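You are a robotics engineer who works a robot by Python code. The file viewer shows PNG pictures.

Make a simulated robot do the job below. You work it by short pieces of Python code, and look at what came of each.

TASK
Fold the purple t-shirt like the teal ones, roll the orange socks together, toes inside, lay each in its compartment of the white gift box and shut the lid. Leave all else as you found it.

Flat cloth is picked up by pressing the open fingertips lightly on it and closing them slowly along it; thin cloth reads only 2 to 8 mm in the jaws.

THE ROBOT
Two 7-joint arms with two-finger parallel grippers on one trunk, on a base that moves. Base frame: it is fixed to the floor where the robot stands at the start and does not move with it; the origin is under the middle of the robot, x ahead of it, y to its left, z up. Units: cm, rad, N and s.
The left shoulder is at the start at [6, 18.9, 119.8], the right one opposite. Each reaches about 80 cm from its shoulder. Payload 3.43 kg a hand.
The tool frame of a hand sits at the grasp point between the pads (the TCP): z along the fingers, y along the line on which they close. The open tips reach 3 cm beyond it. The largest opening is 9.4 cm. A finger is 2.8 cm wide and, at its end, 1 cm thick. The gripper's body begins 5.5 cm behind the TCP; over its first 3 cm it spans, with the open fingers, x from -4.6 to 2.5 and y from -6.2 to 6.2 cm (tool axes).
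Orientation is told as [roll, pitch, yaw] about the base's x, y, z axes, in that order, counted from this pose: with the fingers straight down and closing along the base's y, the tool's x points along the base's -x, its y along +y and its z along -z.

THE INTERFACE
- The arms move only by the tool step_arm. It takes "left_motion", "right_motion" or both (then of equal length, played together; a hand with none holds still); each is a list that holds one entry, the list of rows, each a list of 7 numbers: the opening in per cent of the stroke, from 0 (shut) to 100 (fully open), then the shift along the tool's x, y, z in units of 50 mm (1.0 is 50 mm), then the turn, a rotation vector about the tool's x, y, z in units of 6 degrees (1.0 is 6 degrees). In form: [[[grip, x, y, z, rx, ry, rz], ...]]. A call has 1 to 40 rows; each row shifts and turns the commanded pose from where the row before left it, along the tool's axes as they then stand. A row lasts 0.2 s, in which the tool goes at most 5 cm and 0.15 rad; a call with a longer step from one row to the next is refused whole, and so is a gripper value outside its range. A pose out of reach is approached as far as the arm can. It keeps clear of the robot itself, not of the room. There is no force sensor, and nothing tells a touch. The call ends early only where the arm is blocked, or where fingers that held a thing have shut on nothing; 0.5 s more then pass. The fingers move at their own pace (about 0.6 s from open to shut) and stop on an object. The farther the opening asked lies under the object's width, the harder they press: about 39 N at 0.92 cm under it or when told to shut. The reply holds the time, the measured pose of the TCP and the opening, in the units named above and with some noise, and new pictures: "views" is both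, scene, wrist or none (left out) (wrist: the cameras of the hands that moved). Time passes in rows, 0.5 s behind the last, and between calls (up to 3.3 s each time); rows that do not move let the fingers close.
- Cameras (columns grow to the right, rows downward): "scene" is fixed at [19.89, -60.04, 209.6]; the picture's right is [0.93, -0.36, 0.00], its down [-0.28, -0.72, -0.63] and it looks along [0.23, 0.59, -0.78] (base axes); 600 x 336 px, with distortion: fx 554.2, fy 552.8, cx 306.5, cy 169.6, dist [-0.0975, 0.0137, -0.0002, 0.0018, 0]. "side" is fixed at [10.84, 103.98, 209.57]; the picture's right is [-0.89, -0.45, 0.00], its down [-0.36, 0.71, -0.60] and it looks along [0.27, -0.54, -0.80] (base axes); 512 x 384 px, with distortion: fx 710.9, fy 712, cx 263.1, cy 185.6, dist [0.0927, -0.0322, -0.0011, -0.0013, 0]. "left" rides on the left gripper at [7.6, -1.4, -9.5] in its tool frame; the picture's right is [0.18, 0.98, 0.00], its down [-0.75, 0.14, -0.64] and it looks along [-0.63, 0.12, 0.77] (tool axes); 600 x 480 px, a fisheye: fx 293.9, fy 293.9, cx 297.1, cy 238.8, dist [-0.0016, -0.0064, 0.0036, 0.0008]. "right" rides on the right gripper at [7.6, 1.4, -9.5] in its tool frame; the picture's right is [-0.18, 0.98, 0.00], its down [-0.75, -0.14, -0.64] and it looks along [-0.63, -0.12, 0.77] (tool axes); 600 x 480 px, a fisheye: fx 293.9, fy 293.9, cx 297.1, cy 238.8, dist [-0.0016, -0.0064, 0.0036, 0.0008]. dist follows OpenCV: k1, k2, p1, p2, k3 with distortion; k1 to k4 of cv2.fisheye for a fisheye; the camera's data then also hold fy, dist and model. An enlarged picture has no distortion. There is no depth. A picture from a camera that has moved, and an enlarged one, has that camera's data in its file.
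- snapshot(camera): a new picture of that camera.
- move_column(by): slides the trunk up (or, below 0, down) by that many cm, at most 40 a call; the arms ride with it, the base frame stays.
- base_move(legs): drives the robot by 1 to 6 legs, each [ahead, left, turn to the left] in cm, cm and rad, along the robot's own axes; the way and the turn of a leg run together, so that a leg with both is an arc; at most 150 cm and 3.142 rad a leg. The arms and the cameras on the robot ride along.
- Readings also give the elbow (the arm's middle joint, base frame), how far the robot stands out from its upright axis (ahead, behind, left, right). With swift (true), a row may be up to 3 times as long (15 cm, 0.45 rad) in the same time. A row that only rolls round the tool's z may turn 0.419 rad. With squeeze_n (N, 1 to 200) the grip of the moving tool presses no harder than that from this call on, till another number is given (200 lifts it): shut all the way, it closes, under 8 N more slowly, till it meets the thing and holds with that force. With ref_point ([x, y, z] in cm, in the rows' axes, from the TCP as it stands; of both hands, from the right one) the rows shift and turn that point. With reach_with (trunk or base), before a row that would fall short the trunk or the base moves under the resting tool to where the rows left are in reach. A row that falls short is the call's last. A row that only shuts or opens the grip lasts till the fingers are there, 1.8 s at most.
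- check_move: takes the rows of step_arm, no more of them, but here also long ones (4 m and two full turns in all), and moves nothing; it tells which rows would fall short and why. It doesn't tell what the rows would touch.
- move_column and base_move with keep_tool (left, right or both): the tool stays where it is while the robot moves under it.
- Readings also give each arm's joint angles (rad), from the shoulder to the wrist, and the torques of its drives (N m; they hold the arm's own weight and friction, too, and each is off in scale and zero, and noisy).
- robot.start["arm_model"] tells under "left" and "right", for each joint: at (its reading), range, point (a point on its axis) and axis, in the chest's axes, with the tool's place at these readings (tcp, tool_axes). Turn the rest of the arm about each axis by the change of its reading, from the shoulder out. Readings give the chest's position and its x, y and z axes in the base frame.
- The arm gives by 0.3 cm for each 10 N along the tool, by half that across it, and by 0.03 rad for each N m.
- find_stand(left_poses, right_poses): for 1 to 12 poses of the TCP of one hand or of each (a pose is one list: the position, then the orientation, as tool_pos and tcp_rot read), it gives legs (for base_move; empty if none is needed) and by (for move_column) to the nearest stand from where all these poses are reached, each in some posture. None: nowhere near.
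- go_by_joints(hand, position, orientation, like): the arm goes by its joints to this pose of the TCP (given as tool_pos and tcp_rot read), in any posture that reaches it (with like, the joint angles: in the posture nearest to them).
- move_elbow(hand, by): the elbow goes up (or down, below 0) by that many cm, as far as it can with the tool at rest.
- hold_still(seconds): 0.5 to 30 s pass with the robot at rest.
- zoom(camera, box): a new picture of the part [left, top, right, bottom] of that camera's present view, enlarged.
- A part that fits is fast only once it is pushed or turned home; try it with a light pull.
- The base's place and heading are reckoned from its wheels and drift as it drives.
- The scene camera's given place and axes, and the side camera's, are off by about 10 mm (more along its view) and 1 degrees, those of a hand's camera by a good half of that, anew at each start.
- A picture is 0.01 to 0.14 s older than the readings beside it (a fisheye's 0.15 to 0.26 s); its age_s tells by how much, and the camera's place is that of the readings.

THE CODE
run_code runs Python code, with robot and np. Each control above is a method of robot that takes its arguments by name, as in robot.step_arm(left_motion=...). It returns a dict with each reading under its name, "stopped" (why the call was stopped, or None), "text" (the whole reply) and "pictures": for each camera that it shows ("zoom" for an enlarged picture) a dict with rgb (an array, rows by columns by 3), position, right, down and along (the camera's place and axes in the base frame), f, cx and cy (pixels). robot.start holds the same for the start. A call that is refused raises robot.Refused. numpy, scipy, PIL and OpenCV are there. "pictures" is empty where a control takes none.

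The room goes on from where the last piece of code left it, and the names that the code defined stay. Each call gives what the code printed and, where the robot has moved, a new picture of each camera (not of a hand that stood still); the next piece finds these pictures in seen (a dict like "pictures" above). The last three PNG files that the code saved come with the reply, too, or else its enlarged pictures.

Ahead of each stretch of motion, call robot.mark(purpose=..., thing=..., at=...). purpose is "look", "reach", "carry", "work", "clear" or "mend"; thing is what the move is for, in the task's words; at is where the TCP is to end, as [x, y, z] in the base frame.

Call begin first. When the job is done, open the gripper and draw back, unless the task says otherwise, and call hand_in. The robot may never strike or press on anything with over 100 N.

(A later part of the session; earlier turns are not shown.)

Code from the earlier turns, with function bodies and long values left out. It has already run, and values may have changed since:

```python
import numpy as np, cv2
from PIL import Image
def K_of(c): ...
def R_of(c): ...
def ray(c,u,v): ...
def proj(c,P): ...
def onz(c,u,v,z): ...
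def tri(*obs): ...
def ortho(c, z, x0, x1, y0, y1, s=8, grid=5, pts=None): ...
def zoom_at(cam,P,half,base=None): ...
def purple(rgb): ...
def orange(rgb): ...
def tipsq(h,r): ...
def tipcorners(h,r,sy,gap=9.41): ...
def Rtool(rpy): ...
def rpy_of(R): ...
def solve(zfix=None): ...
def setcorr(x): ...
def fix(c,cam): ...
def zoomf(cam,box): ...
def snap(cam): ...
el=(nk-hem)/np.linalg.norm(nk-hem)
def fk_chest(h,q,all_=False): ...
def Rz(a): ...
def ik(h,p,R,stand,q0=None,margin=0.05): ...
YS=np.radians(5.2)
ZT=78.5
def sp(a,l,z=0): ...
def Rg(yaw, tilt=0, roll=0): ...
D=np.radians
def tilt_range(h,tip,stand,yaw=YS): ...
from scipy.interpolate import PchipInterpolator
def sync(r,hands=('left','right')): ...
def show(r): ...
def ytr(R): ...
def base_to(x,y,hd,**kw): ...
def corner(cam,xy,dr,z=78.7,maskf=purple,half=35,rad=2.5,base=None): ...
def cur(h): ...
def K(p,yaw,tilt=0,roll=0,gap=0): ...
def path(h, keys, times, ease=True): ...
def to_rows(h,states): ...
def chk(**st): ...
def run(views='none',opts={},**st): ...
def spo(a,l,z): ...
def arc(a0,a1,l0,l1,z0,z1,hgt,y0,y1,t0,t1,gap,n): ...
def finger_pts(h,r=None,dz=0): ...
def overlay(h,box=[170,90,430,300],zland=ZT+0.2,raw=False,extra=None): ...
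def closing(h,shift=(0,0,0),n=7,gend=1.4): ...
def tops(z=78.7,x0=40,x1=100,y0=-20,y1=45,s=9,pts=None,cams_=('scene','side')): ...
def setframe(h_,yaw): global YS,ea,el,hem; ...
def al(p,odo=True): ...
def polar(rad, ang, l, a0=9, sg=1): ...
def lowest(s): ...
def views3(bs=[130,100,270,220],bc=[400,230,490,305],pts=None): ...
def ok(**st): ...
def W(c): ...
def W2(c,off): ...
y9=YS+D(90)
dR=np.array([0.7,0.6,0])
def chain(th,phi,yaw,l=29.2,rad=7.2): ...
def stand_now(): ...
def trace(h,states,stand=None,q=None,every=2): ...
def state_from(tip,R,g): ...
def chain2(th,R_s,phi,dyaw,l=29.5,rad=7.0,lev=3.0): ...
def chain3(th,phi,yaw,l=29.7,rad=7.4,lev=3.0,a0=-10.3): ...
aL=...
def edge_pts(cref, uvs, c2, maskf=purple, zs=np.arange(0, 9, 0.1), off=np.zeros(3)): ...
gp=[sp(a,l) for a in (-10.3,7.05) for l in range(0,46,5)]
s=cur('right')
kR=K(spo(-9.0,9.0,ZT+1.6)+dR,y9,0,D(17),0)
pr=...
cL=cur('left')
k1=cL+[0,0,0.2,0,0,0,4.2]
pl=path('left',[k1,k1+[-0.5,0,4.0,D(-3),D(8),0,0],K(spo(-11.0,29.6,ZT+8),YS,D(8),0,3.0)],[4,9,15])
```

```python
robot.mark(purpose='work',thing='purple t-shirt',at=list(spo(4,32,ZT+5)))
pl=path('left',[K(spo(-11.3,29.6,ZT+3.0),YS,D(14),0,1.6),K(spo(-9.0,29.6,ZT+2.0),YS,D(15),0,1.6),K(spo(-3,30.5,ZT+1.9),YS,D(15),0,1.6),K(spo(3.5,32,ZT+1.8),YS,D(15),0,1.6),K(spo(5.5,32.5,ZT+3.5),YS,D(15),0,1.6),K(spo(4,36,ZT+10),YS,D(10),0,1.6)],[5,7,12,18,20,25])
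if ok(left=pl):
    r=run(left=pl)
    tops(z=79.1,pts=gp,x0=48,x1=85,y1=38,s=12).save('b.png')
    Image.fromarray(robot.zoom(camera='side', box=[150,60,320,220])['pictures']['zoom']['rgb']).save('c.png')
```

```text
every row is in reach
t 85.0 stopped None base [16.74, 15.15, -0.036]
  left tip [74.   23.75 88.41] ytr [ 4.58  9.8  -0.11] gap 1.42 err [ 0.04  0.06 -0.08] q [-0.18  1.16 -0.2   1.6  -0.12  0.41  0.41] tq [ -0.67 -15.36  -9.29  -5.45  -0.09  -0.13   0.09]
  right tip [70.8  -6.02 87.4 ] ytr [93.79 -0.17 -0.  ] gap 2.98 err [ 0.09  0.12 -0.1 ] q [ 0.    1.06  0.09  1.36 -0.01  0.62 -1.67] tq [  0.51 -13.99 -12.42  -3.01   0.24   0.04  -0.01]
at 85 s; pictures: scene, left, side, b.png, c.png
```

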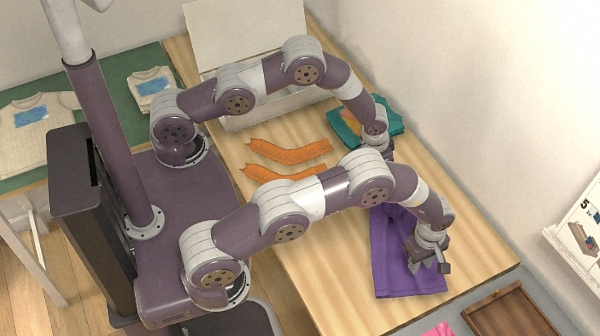

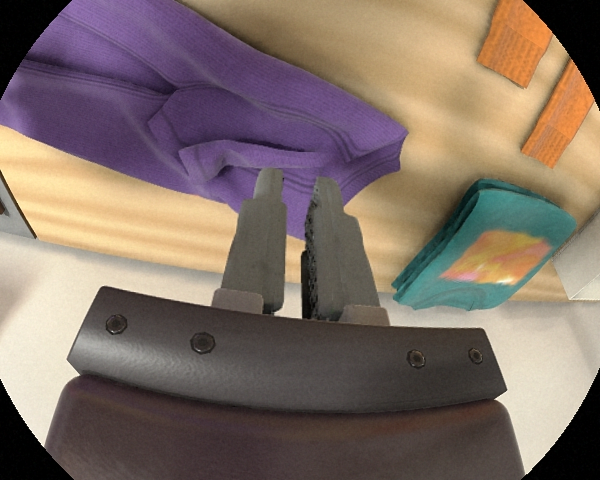

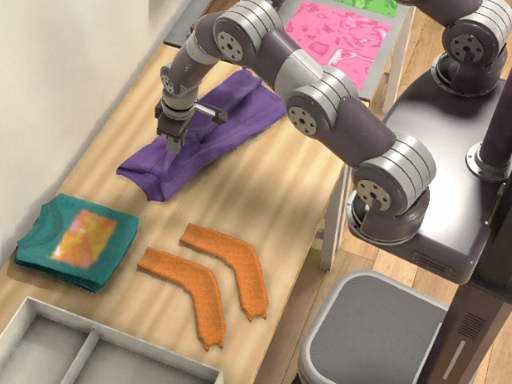

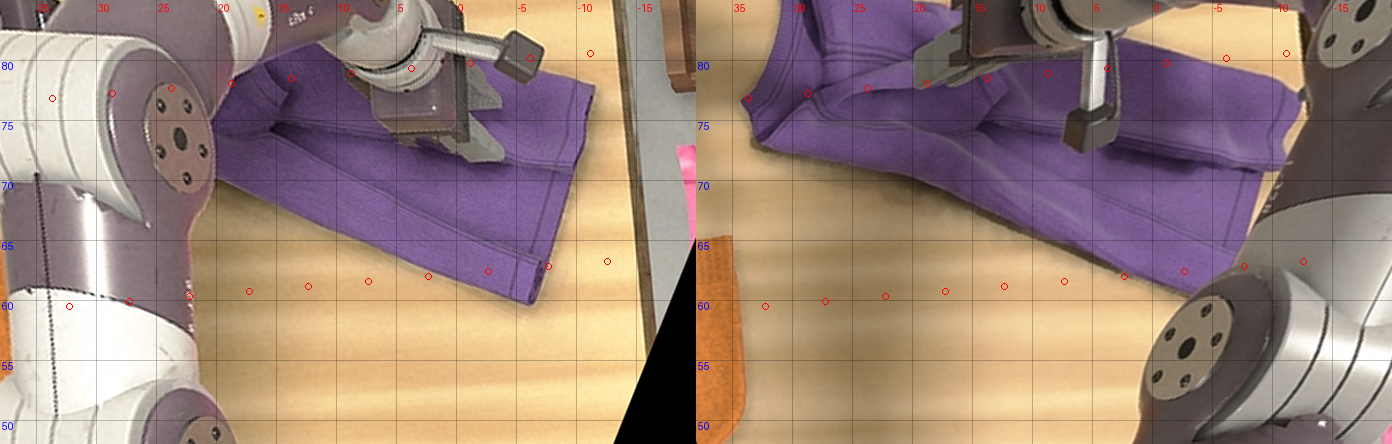

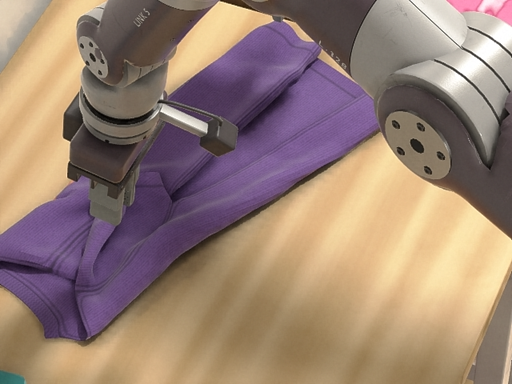

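```python
tops(z=79.1,x0=55,x1=98,y0=-15,y1=40,s=12).save('b.png')
Image.fromarray(robot.zoom(camera='side', box=[105,60,295,210])['pictures']['zoom']['rgb']).save('c.png')
Image.fromarray(robot.zoom(camera='left', box=[100,20,430,260])['pictures']['zoom']['rgb']).save('a.png')
```

```text
at 85 s; pictures: b.png, c.png, a.png
```

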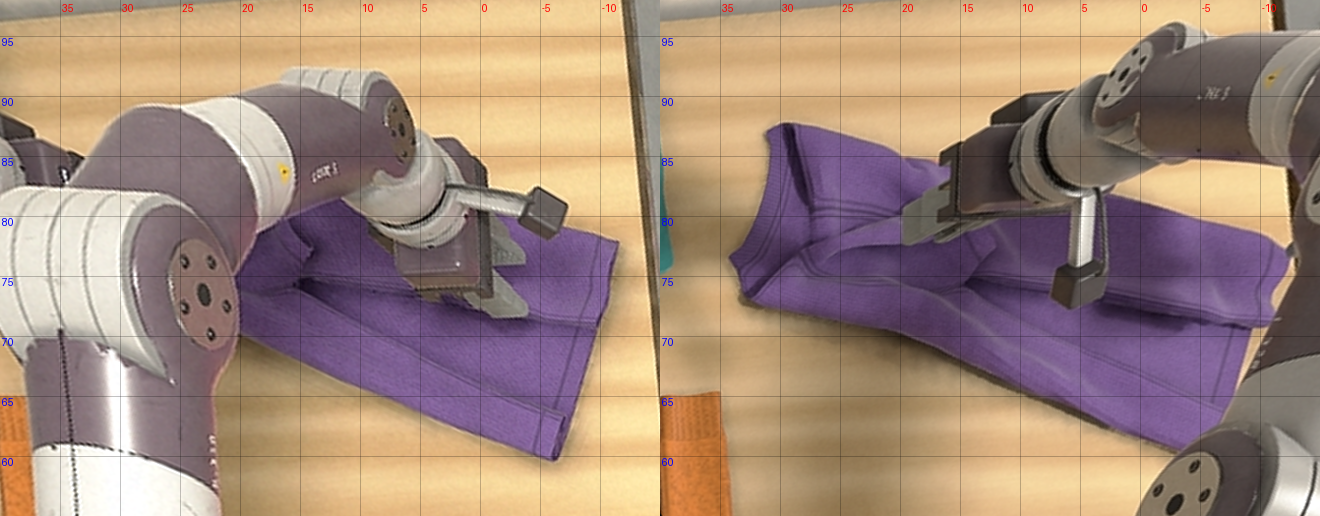

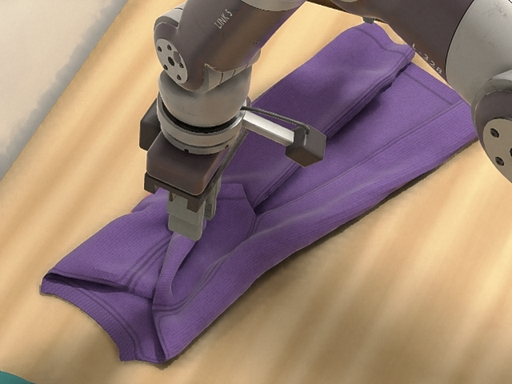

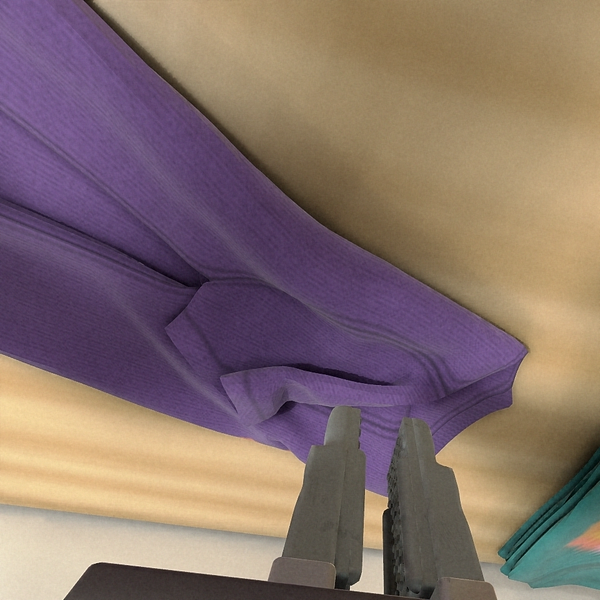

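```python
robot.mark(purpose='reach',thing='purple t-shirt',at=[80,29,81.5])
r=base_to(30,20,D(5))
```

```text
t 87.1 stopped None base [29.63, 20.05, 0.085]
  left tip [85.41 35.25 88.43] ytr [11.57  9.8  -0.11] gap 1.42 err [0. 0. 0.] q [-0.18  1.16 -0.2   1.6  -0.12  0.41  0.41] tq [ -0.61 -15.4   -9.23  -5.74  -0.12  -0.09   0.1 ]
  right tip [85.84  5.35 87.43] ytr [100.84  -0.23  -0.  ] gap 2.98 err [0. 0. 0.] q [ 0.    1.06  0.09  1.36 -0.01  0.62 -1.67] tq [  0.44 -13.47 -12.52  -3.4    0.25   0.22  -0.01]
at 87 s; pictures: scene, right, left, side
```

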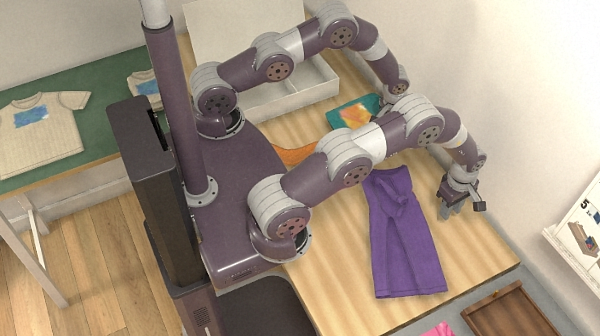

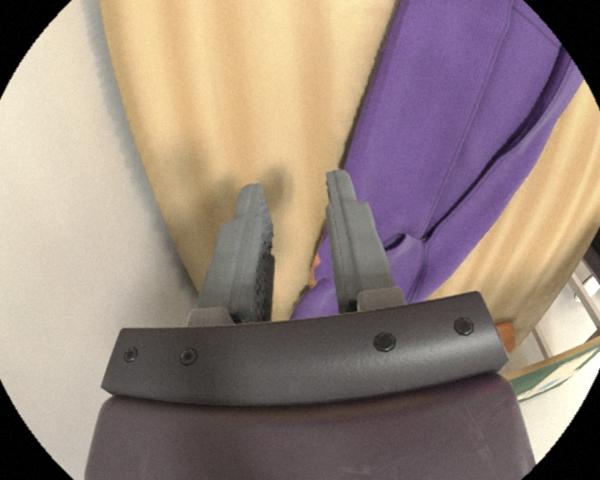

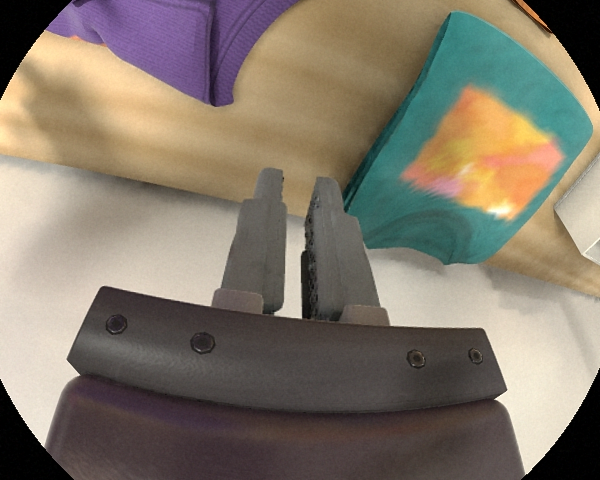

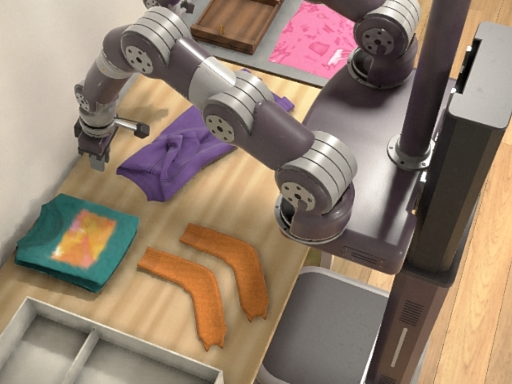

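```python
tops(z=79.1,x0=55,x1=98,y0=-15,y1=40,s=12).save('b.png')
Image.fromarray(robot.zoom(camera='scene', box=[345,160,455,305])['pictures']['zoom']['rgb']).save('c.png')
Image.fromarray(robot.zoom(camera='side', box=[110,110,230,210])['pictures']['zoom']['rgb']).save('a.png')
```

```text
at 87 s; pictures: b.png, c.png, a.png
```

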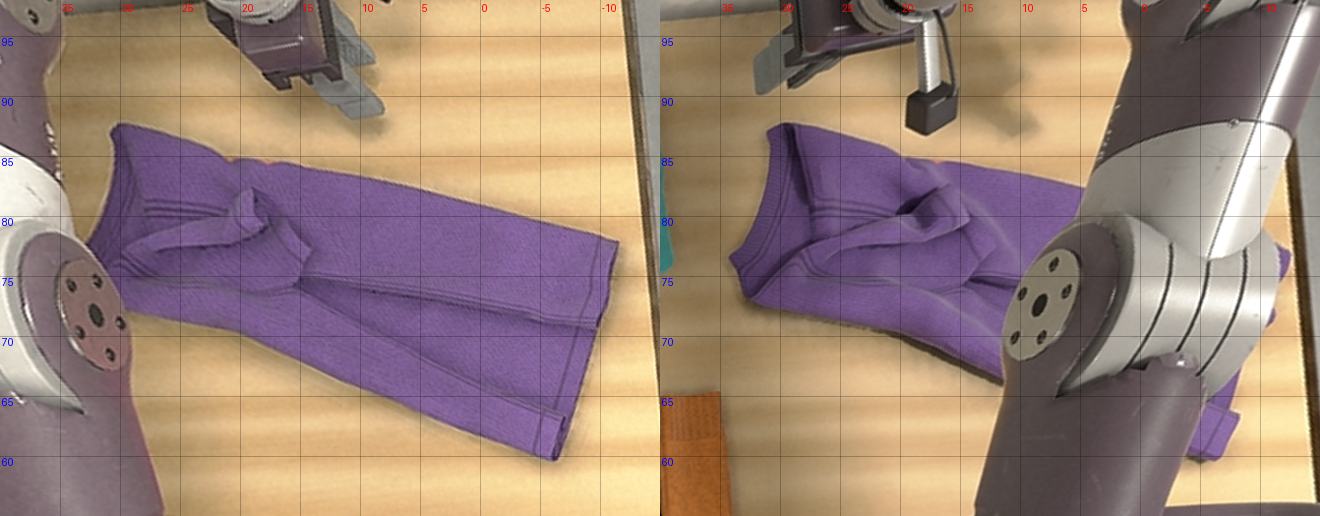

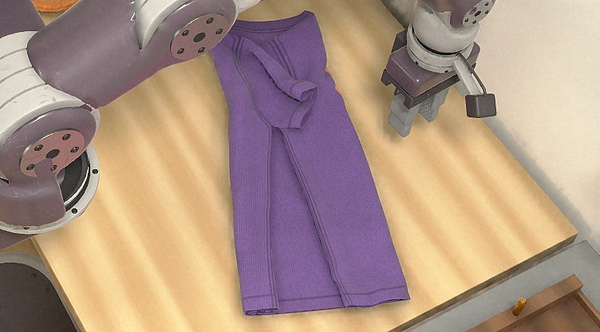

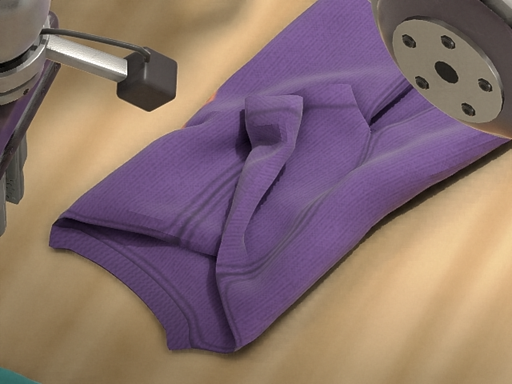

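```python
Pc,_=corner('left',(87.0,31.2),(0.2,1),half=40,rad=3);Ps,_=corner('side',(87.0,31.2),(0.2,1),half=25,rad=3);print(Pc,Ps)
setframe((68.9,-8.8),D(-16.0))
OFF=np.array([-0.2,-0.3,0])
print('collar',al((80.4,31.7),False),'corners',al((73,32.5),False),al((87.7,29.7),False))
kR=K(spo(0.0,39.3,ZT+3.0),YS,D(6),D(-3),4.6)
pr=path('right',[K(spo(3,30,ZT+10),D(25),D(4),0,4.0),kR],[11,20])
pl=path('left',[K([74,47,95],D(8),D(3),0,3.5),K([63,52,96],D(5),0,0,4.5)],[7,13]);pl=np.vstack([pl]+[pl[-1:]]*7)
robot.mark(purpose='reach',thing='purple t-shirt',at=list(spo(0,39.3,ZT+3.2)))
if ok(left=pl,right=pr):
    r=run(left=pl,right=pr)
    b,cr=overlay('right',[170,60,430,280]);Image.fromarray(b).save('a.png')
```

```text
[86.43 30.57 78.7 ] [87.11 30.91 78.7 ]
collar [-0.11 42.1 ] corners [-7.44 40.83] [ 7.46 42.19]
every row is in reach
Traceback (most recent call last):
  File "code63", line 11, in <module>
    r=run(left=pl,right=pr)
  File "code16", line 31, in run
    r=robot.step_arm(views=views,**kw,**opts)
Refused: row 6 steps farther than a row can; nothing moved
at 87 s; pictures: scene, side, 281_zoom.png, 282_zoom.png
```

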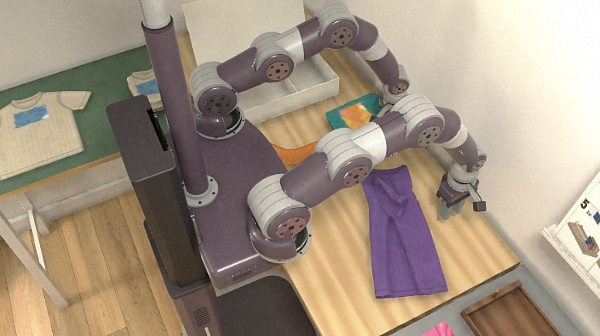

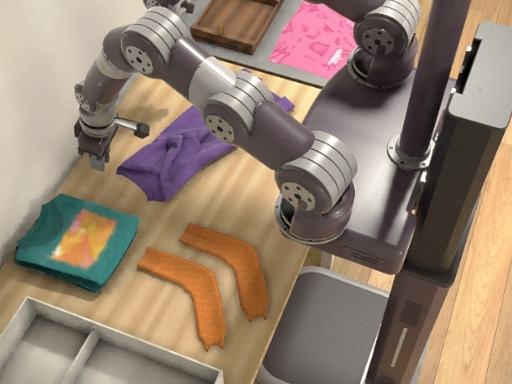

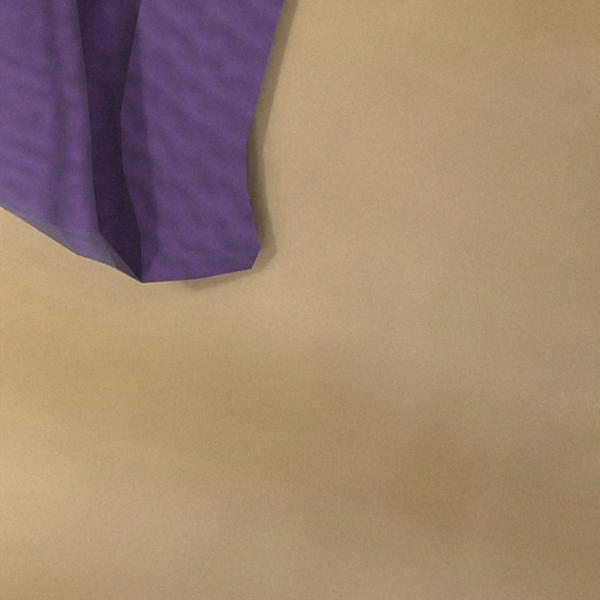

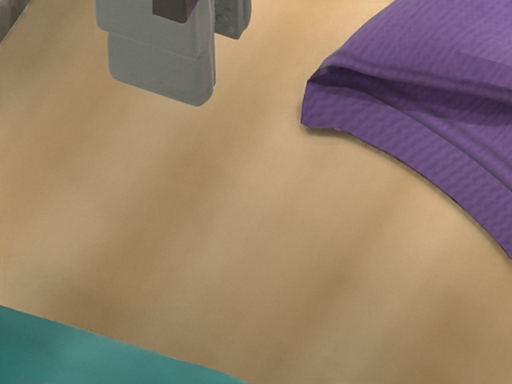

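```python
def ok(**st):
    good=True;kw={}
    for h,s in st.items():
        rows=to_rows(h,s)[0];a=np.array(rows);kw[h+'_motion']=[rows]
        ms,mr=np.linalg.norm(a[:,1:4],axis=1).max()*5,np.linalg.norm(a[:,4:],axis=1).max()*D(6)
        if ms>4.95 or mr>0.149: print(h,'step too long',ms,mr);good=False
    t=robot.check_move(**kw)['text'];print(t);return good and 'every row' in t
def pad(a,n): return np.vstack([a]+[a[-1:]]*(n-len(a))) if len(a)<n else a
OFF=np.array([-0.3,-0.3,0])
kR=K(spo(0.0,39.3,ZT+3.0),YS,D(6),D(-3),4.6)
pr=path('right',[K(spo(2.5,32,ZT+9.5),D(22),D(4),0,4.0),kR],[14,23]);pl=pad(pl,23)
if ok(left=pl,right=pr):
    r=run(left=pl,right=pr)
    b,cr=overlay('right',[170,60,430,280]);Image.fromarray(b).save('a.png')
```

```text
every row is in reach
t 92.9 stopped None base [29.62, 20.05, 0.085]
  left tip [63.1  52.01 96.07] ytr [ 5.1 -0.   0. ] gap 4.34 err [0.1  0.01 0.07] q [ 0.34  0.61 -0.04  2.29  0.    0.29 -0.33] tq [ -0.41 -10.13  -6.42  -4.04  -0.01   0.06   0.06]
  right tip [79.54 28.63 81.46] ytr [-16.1    5.9   -3.09] gap 4.46 err [ 0.12 -0.04 -0.04] q [-0.54  1.23  0.13  1.17 -0.21  0.59  1.08] tq [  0.54 -14.44 -12.5   -3.09   0.19   0.14  -0.02]
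at 93 s; pictures: scene, right, left, side, a.png
```

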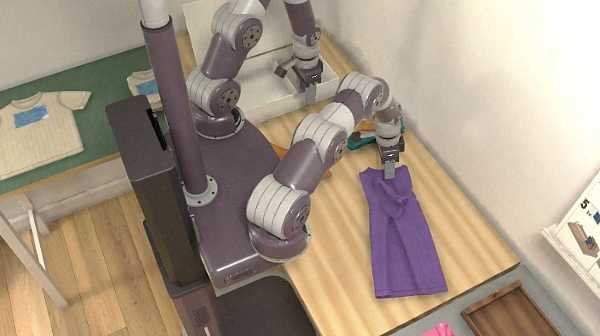

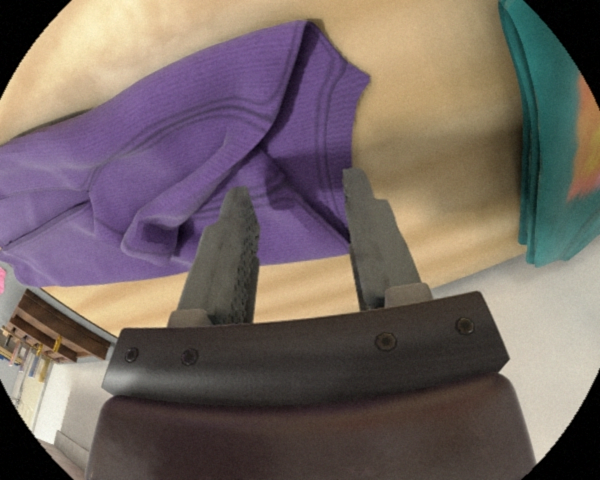

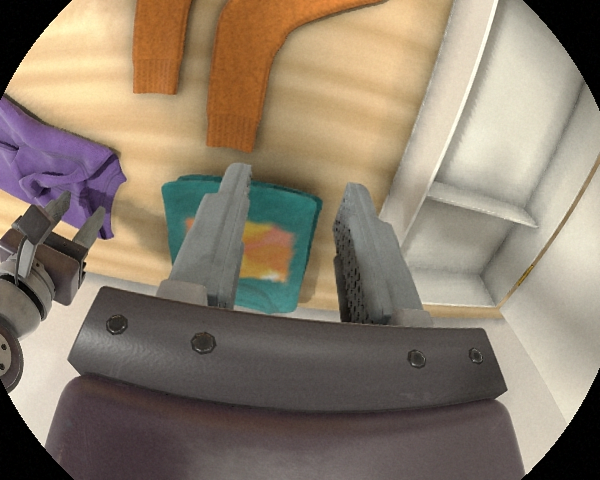

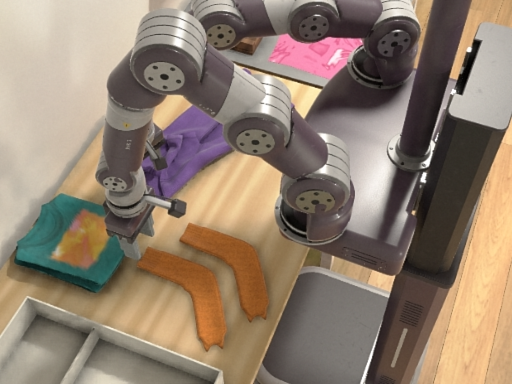

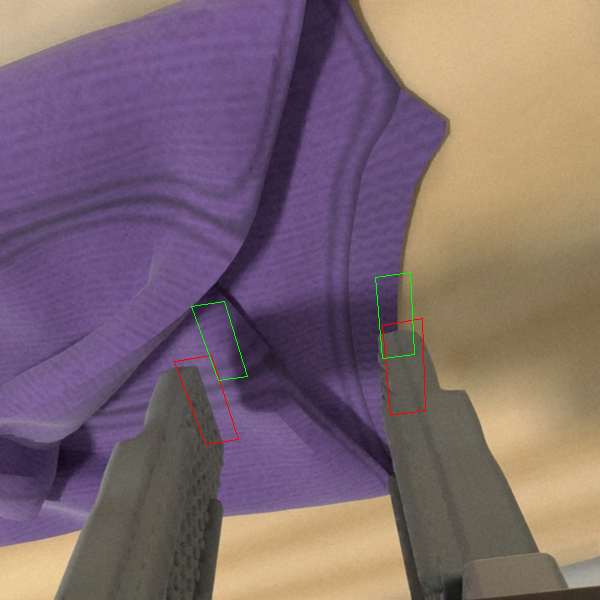

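```python
k=cur('right');k[2]=78.55;k[6]=4.46
r=run(right=path('right',[k+[0,0,0.8,0,0,0,0],k],[3,6]))
b,cr=overlay('right',[170,60,430,280]);Image.fromarray(b).save('a.png')
```

```text
t 94.4 stopped None base [29.62, 20.05, 0.085]
  left tip [63.05 52.01 96.09] ytr [ 5.1 -0.   0. ] gap 4.34 err [0.05 0.01 0.09] q [ 0.34  0.61 -0.04  2.29  0.    0.29 -0.33] tq [-0.7  -9.67 -6.36 -4.09 -0.1   0.09  0.1 ]
  right tip [79.55 28.61 78.68] ytr [-16.1    5.9   -2.98] gap 4.46 err [ 0.13 -0.06  0.13] q [-0.54  1.31  0.13  1.1  -0.21  0.58  1.08] tq [  0.88 -12.63 -11.03  -2.91   0.29  -0.14   0.01]
at 94 s; pictures: scene, right, side, a.png
```

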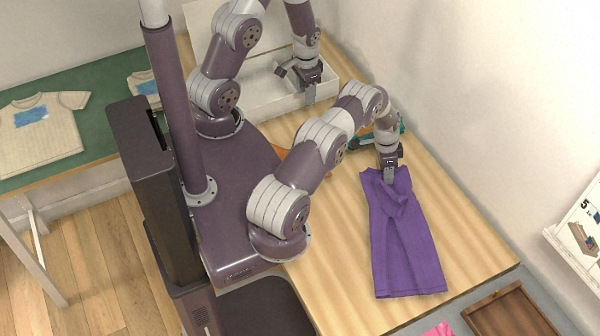

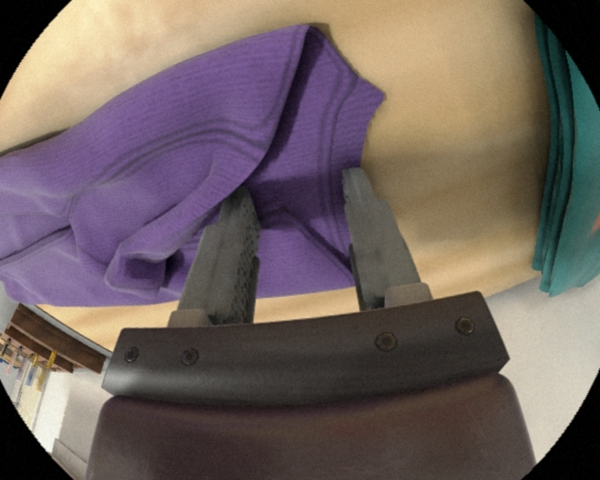

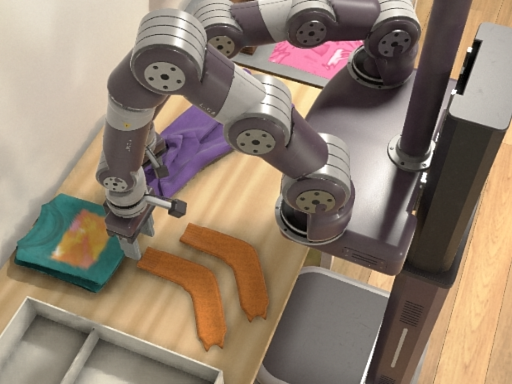

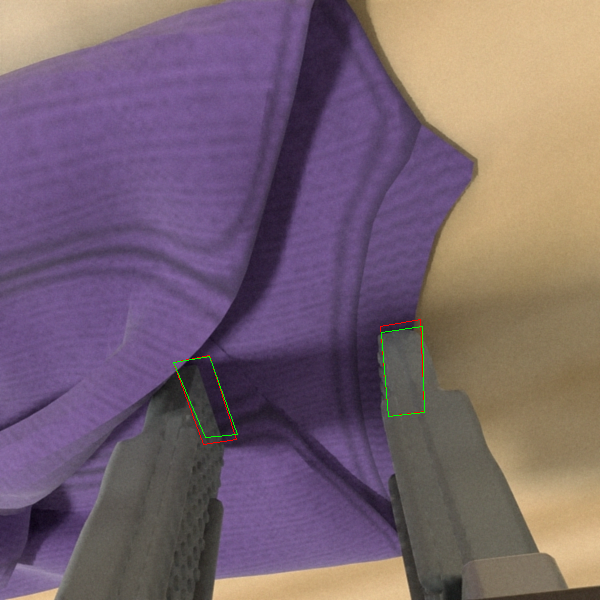

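```python
robot.mark(purpose='work',thing='purple t-shirt',at=list(spo(0,2,ZT+5)))
pr=closing('right',np.r_[-1.9*el,-0.12],n=6);pr[-2,2]+=0.02;pr[-1,2]+=0.04
r=run(right=pr)
b,cr=overlay('right',[170,60,430,280],0);Image.fromarray(b).save('a.png')
Image.fromarray(robot.zoom(camera='left', box=[0,120,170,280])['pictures']['zoom']['rgb']).save('b.png')
```

```text
t 96.2 stopped None base [29.62, 20.05, 0.086]
  left tip [63.06 52.04 96.07] ytr [ 5.1 -0.   0. ] gap 4.34 err [0.06 0.04 0.07] q [ 0.34  0.61 -0.04  2.29  0.    0.29 -0.33] tq [ -0.67 -10.37  -6.44  -3.75  -0.09   0.03   0.09]
  right tip [79.09 26.95 78.68] ytr [-16.1    6.02  -2.81] gap 0.51 err [0.18 0.09 0.21] q [-0.52  1.26  0.17  1.18 -0.23  0.51  1.08] tq [  1.29 -10.7   -8.09  -1.56   0.16   0.79  -0.02]
at 96 s; pictures: scene, right, side, a.png, b.png
```

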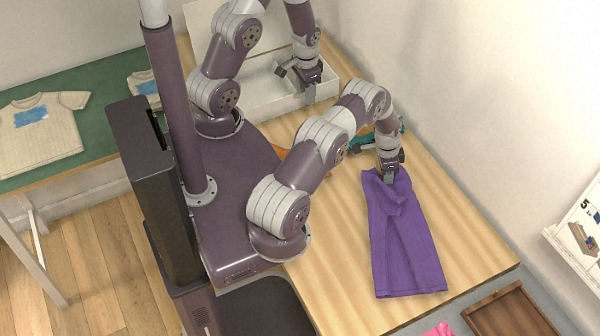

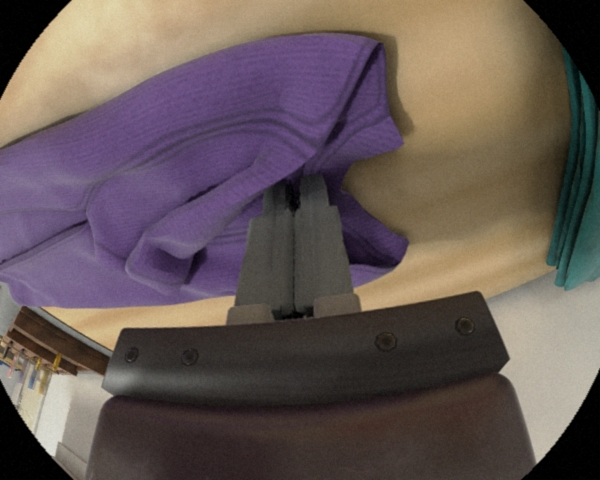

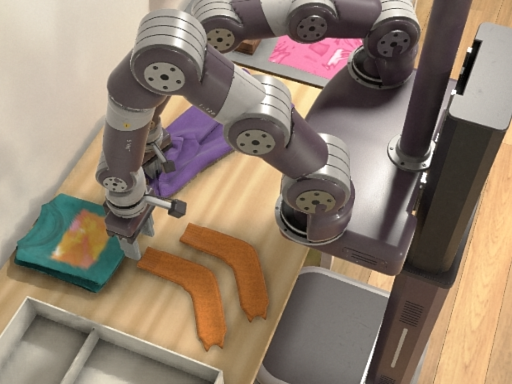

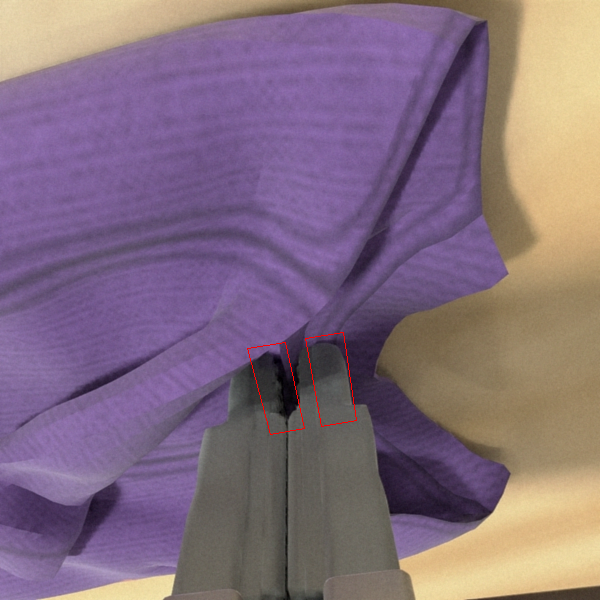

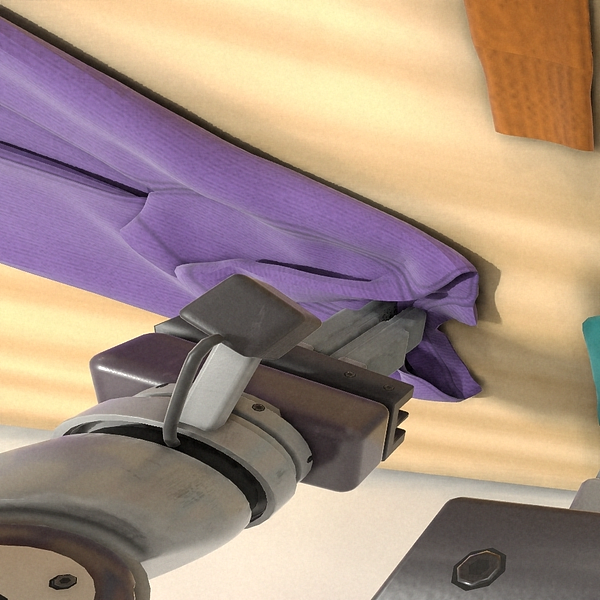

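```python
s=cur('right');l0=al(s)[1];a0=al(s)[0];print(al(s))
def half(u):
    th=np.pi*u
    l=(l0+6.0)/2+(l0-6.0)/2*np.cos(th)
    z=ZT+0.1+np.interp(u,[0,0.5,1],[0,1,1])*0+15.2*np.sin(th)
    return l,z
us=np.linspace(0,0.85,35)[1:]
st=[]
for u in us:
    l,z=half(u)
    roll=np.interp(u,[0,0.08,0.3,0.5,0.7,0.85],[-3,2,24,52,78,85]);tilt=np.interp(u,[0,0.1,0.27,0.4,0.6,0.85],[6,12,27,24,8,0])
    st.append(K(spo(a0,l,z),YS,D(tilt),D(roll),0))
st=np.array(st);print(al(st[-1]),st[-1][2]-ZT)
trace('right',st,every=3);ok(right=st)
```

```text
[-0.  37.4]
[-0.    7.71] 7.000655596041099
1 [-0.52  1.2   0.2   1.24 -0.27  0.46  1.12] 0.0
4 [-0.51  0.99  0.32  1.41 -0.46  0.26  1.3 ] 0.0
7 [-0.48  0.52  0.99  1.19 -0.92  0.13  1.71] 0.0
10 [-0.42  0.04  1.66  0.88 -1.15  0.06  1.84] 0.0
11 [-0.4  -0.02  1.66  0.96 -2.34  0.05  3.  ] 0.41
12 [-0.37 -0.07  1.66  1.   -2.36  0.01  3.  ] 1.31
13 [-0.27 -0.11  1.66  1.12 -0.78 -0.21  1.34] 0.0
16 [-0.03 -0.09  1.56  1.31 -1.08 -0.53  1.42] 0.0
19 [ 0.23  0.07  1.44  1.33 -1.43 -0.81  1.55] 0.0
22 [ 0.44  0.28  1.36  1.23 -1.68 -1.04  1.64] 0.0
25 [ 0.6   0.53  1.27  1.08 -1.85 -1.25  1.7 ] 0.0
28 [ 0.72  0.83  1.16  0.9  -1.95 -1.45  1.72] 0.0
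31 [ 0.79  1.04  1.06  0.77 -2.02 -1.54  1.78] 0.0
34 [ 0.84  1.28  0.92  0.64 -2.06 -1.62  1.84] 0.0
right hand would fall short: row 11, 13, 14, 15, 16, 17, 18, 19 (row 11: joint 3 at its end (1 is at the shoulder); short by 1.0 cm and 0.035 rad; another posture of the arm reaches the last pose; with reach_with the robot looks for a place from which the rows are in reach)
at 96 s; pictures: scene, side
```

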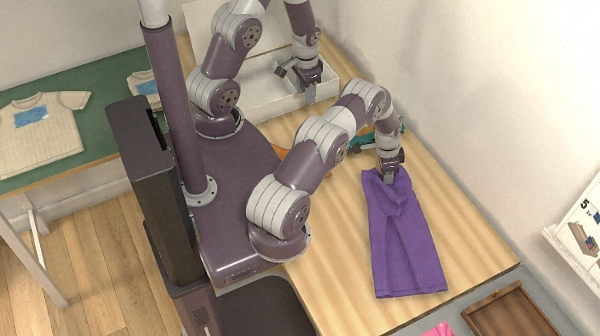

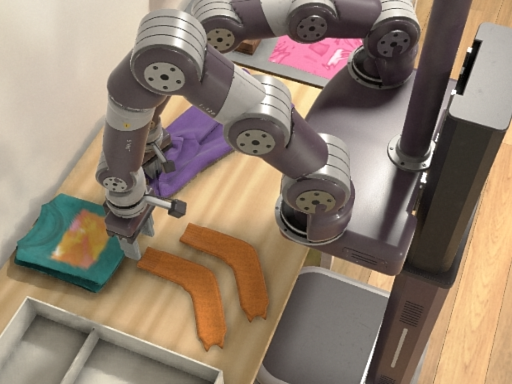

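```python
def mk(U,ROLL,TILT,n=36,ue=0.85):
    st=[]
    for u in np.linspace(0,ue,n+1)[1:]:
        l,z=half(u)
        st.append(K(spo(a0,l,z),YS,D(PchipInterpolator(U,TILT)(u)),D(PchipInterpolator(U,ROLL)(u)),0))
    return np.array(st)
U=[0,0.1,0.2,0.3,0.4,0.5,0.6,0.7,0.85]
cands={'A':([-3,3,12,20,28,42,60,76,85],[6,12,20,27,31,29,20,9,0]),
'B':([-3,0,4,8,14,28,50,72,85],[6,9,14,20,26,27,20,9,0]),
'C':([-3,0,2,3,4,10,35,64,85],[6,6,8,12,18,24,20,9,0]),
'D':([-3,5,16,27,36,48,63,77,85],[6,14,25,33,35,30,20,9,0])}
for n,(Ro,Ti) in cands.items():
    print(n);ok(right=mk(U,Ro,Ti))
```

```text
A
right hand would fall short: row 13, 14, 15, 16, 17, 18, 19, 20, 21, 22, 23, 24, 25, 26, 27, 28, 29, 30, 31, 32, 33, 34, 35, 36 (row 13: joint 3 at its end (1 is at the shoulder); short by 1.1 cm and 0.035 rad; another posture of the arm reaches the last pose; with reach_with the robot looks for a place from which the rows are in reach)
B
right hand would fall short: row 19, 20, 21, 22 (row 19: joint 2, 3 at its end (1 is at the shoulder); short by 1.1 cm and 0.052 rad; another posture of the arm reaches the last pose; with reach_with the robot looks for a place from which the rows are in reach)
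C
every row is in reach
D
right hand would fall short: row 10, 11, 12, 13, 14, 15, 16, 17, 18, 19, 20, 21, 22, 23, 24, 25, 26, 27, 28, 29, 30, 31, 32, 33 (row 10: joint 3 at its end (1 is at the shoulder); short by 0.6 cm and 0.035 rad; another posture of the arm reaches the last pose; with reach_with the robot looks for a place from which the rows are in reach)
at 96 s; pictures: scene, side
```

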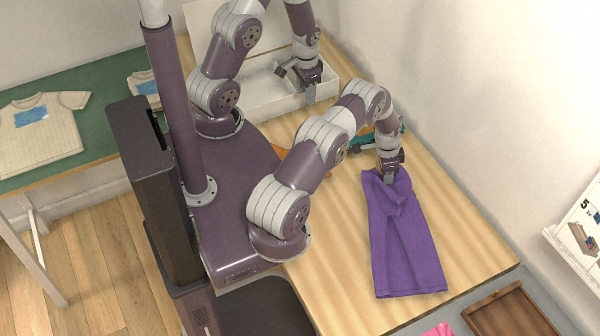

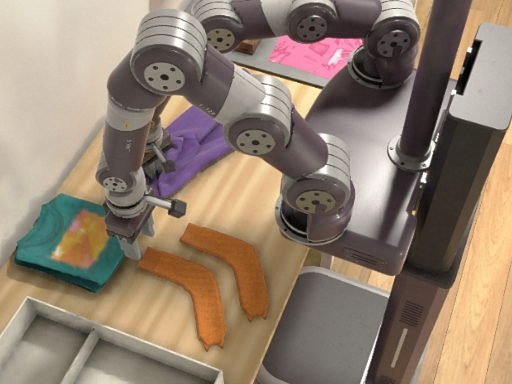

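```python
st=mk(U,*cands['C'])
r=run(right=st[:26])
ok(right=st[26:])
tops(z=79.1,x0=55,x1=98,y0=-15,y1=40,s=12).save('b.png')
Image.fromarray(robot.zoom(camera='left', box=[0,40,200,260])['pictures']['zoom']['rgb']).save('a.png')
Image.fromarray(robot.zoom(camera='scene', box=[345,170,465,305])['pictures']['zoom']['rgb']).save('c.png')
```

```text
t 101.9 stopped None base [29.62, 20.05, 0.085]
  left tip [63.06 51.84 96.07] ytr [ 5.1 -0.   0. ] gap 4.34 err [ 0.06 -0.16  0.07] q [ 0.34  0.6  -0.03  2.29  0.    0.29 -0.33] tq [ -0.65 -10.4   -6.33  -3.62  -0.17   0.01   0.15]
  right tip [73.21  6.27 92.86] ytr [-16.1   18.91  39.08] gap 0.3 err [ 0.14 -0.21  0.02] q [ 0.37  0.01  1.39  1.47 -1.51 -0.69  1.49] tq [ -0.14  -7.16 -10.56  -2.17   0.66  -1.03  -0.02]
every row is in reach
at 102 s; pictures: scene, right, side, b.png, a.png, c.png
```

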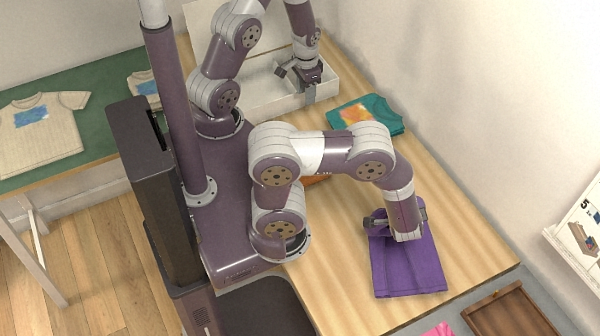

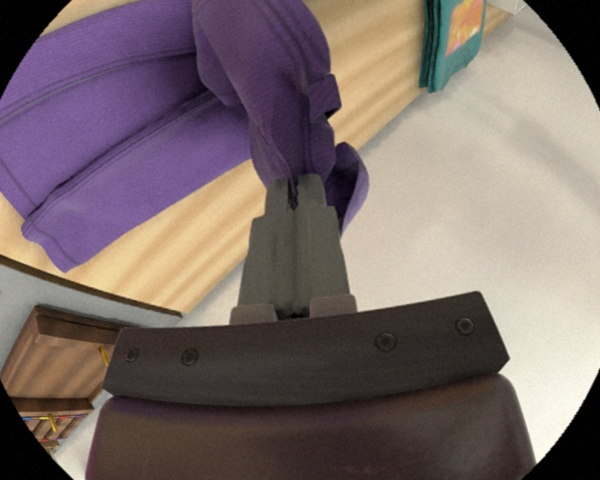

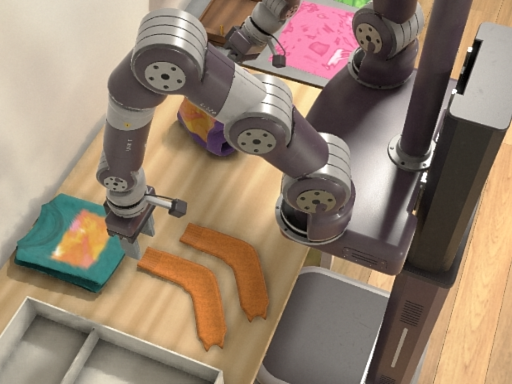

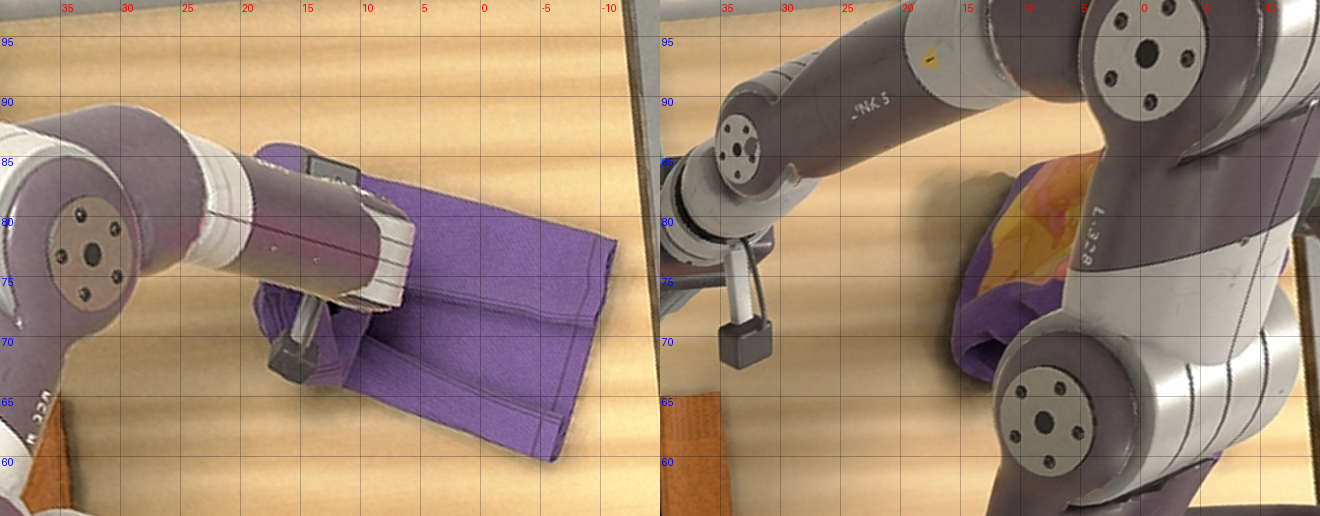

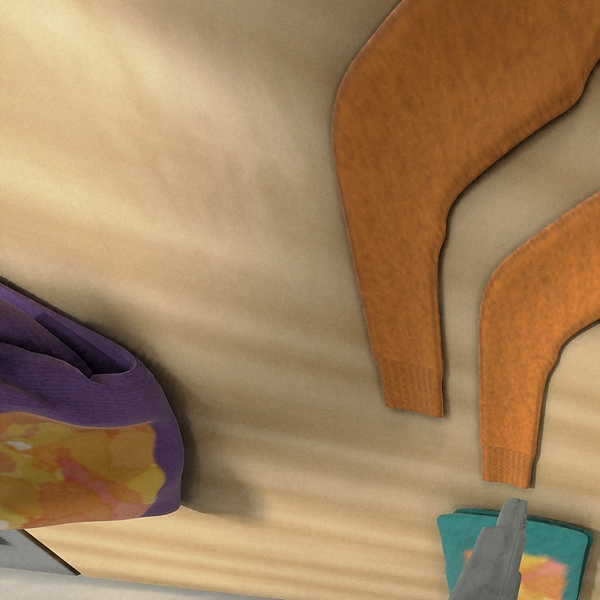

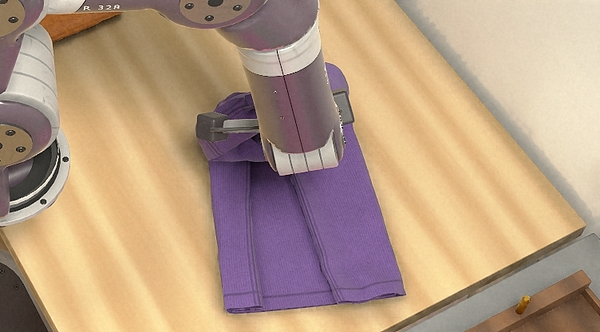

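```python
r=run(right=st[26:])
tops(z=80.5,x0=55,x1=92,y0=-15,y1=25,s=15).save('b.png')
Image.fromarray(robot.zoom(camera='left', box=[0,40,120,200])['pictures']['zoom']['rgb']).save('a.png')
Image.fromarray(robot.zoom(camera='scene', box=[355,200,465,305])['pictures']['zoom']['rgb']).save('c.png')
```

```text
t 105.3 stopped None base [29.62, 20.05, 0.085]
  left tip [63.05 51.82 96.08] ytr [ 5.1 -0.   0. ] gap 4.34 err [ 0.05 -0.18  0.08] q [ 0.33  0.6  -0.03  2.29  0.    0.29 -0.33] tq [ -0.62 -10.22  -6.49  -3.97  -0.11   0.03   0.09]
  right tip [70.84 -1.74 85.48] ytr [-16.21  -0.11  84.97] gap 0.3 err [ 0.11 -0.05 -0.02] q [ 0.84  1.29  0.86  0.72 -2.05 -1.61  1.81] tq [  0.   -10.99  -7.09  -1.46   0.75  -1.61   0.03]
at 105 s; pictures: scene, right, side, b.png, a.png, c.png
```

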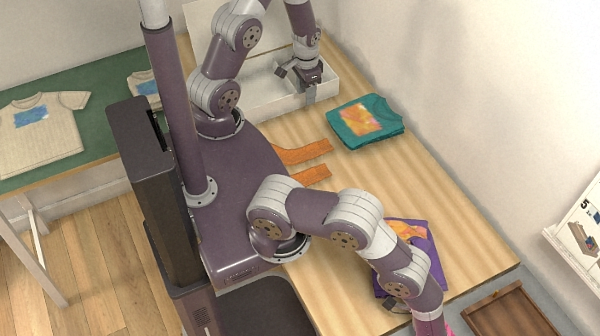

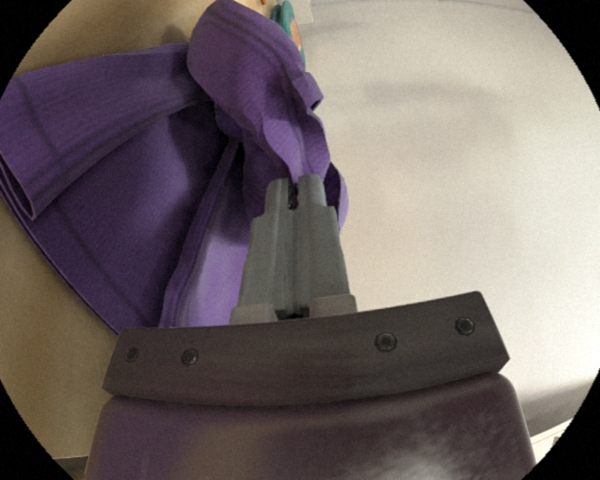

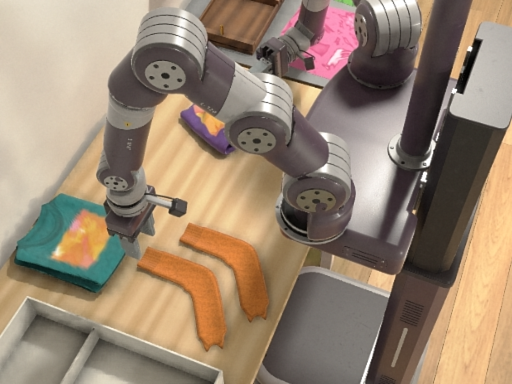

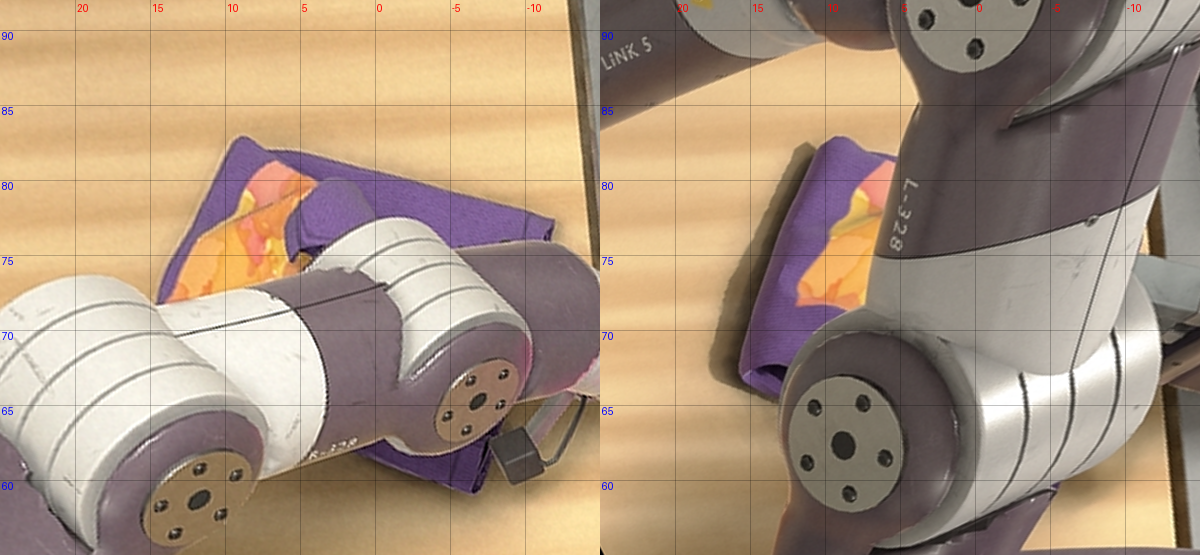

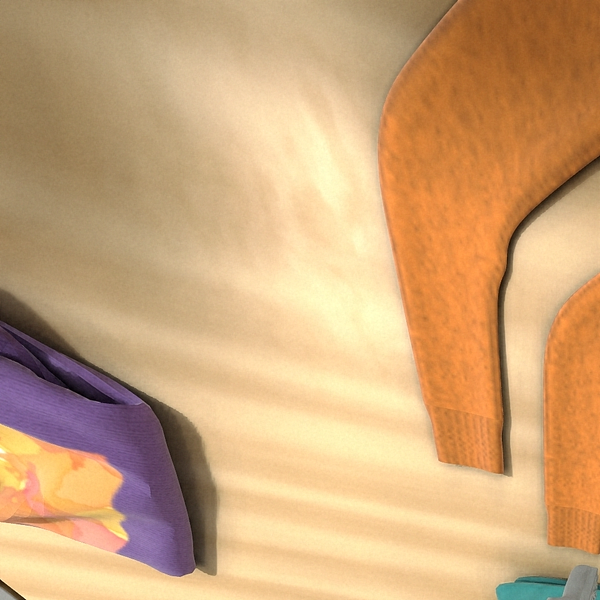

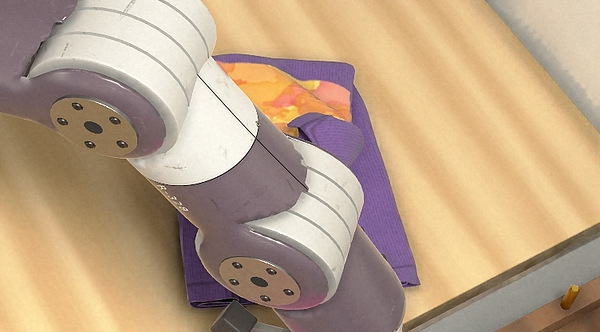

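```python
k0=K(spo(0.2,5.0,ZT+6.7),YS,0,D(85),0);k1=k0.copy();k1[6]=3.2;k1[2]+=0.1
k2=K(spo(0.2,-1.0,ZT+8.0),YS,0,D(80),3.2);k3=K(spo(0,-3,ZT+16),YS,D(12),D(55),3.2)
pr=path('right',[k0,k1,k2,k3],[4,8,12,19]);pr[:4,6]=0;pr[4:8,6]=[1.4,2.0,2.6,3.2]
robot.mark(purpose='clear',thing='purple t-shirt',at=list(k3[:3]))
if ok(right=pr):
    r=run(right=pr)
    tops(z=80.5,x0=55,x1=92,y0=-15,y1=25,s=15).save('b.png')
    Image.fromarray(robot.zoom(camera='left', box=[0,40,120,200])['pictures']['zoom']['rgb']).save('a.png')
    Image.fromarray(robot.zoom(camera='scene', box=[355,200,465,305])['pictures']['zoom']['rgb']).save('c.png')
```

```text
every row is in reach
t 109.6 stopped None base [29.62, 20.05, 0.085]
  left tip [63.06 51.83 96.07] ytr [ 5.1  -0.    0.06] gap 4.34 err [ 0.06 -0.17  0.07] q [ 0.33  0.6  -0.03  2.28  0.    0.29 -0.33] tq [ -0.57 -10.41  -6.44  -3.66  -0.03   0.01   0.07]
  right tip [ 67.84 -12.02  94.5 ] ytr [-16.33  12.03  54.89] gap 3.22 err [ 0.05 -0.02  0.01] q [ 1.03  0.47  1.11  1.09 -2.28 -1.25  1.74] tq [  0.61  -9.44 -11.01  -2.43   0.65  -1.33   0.02]
at 110 s; pictures: scene, right, side, b.png, a.png, c.png
```

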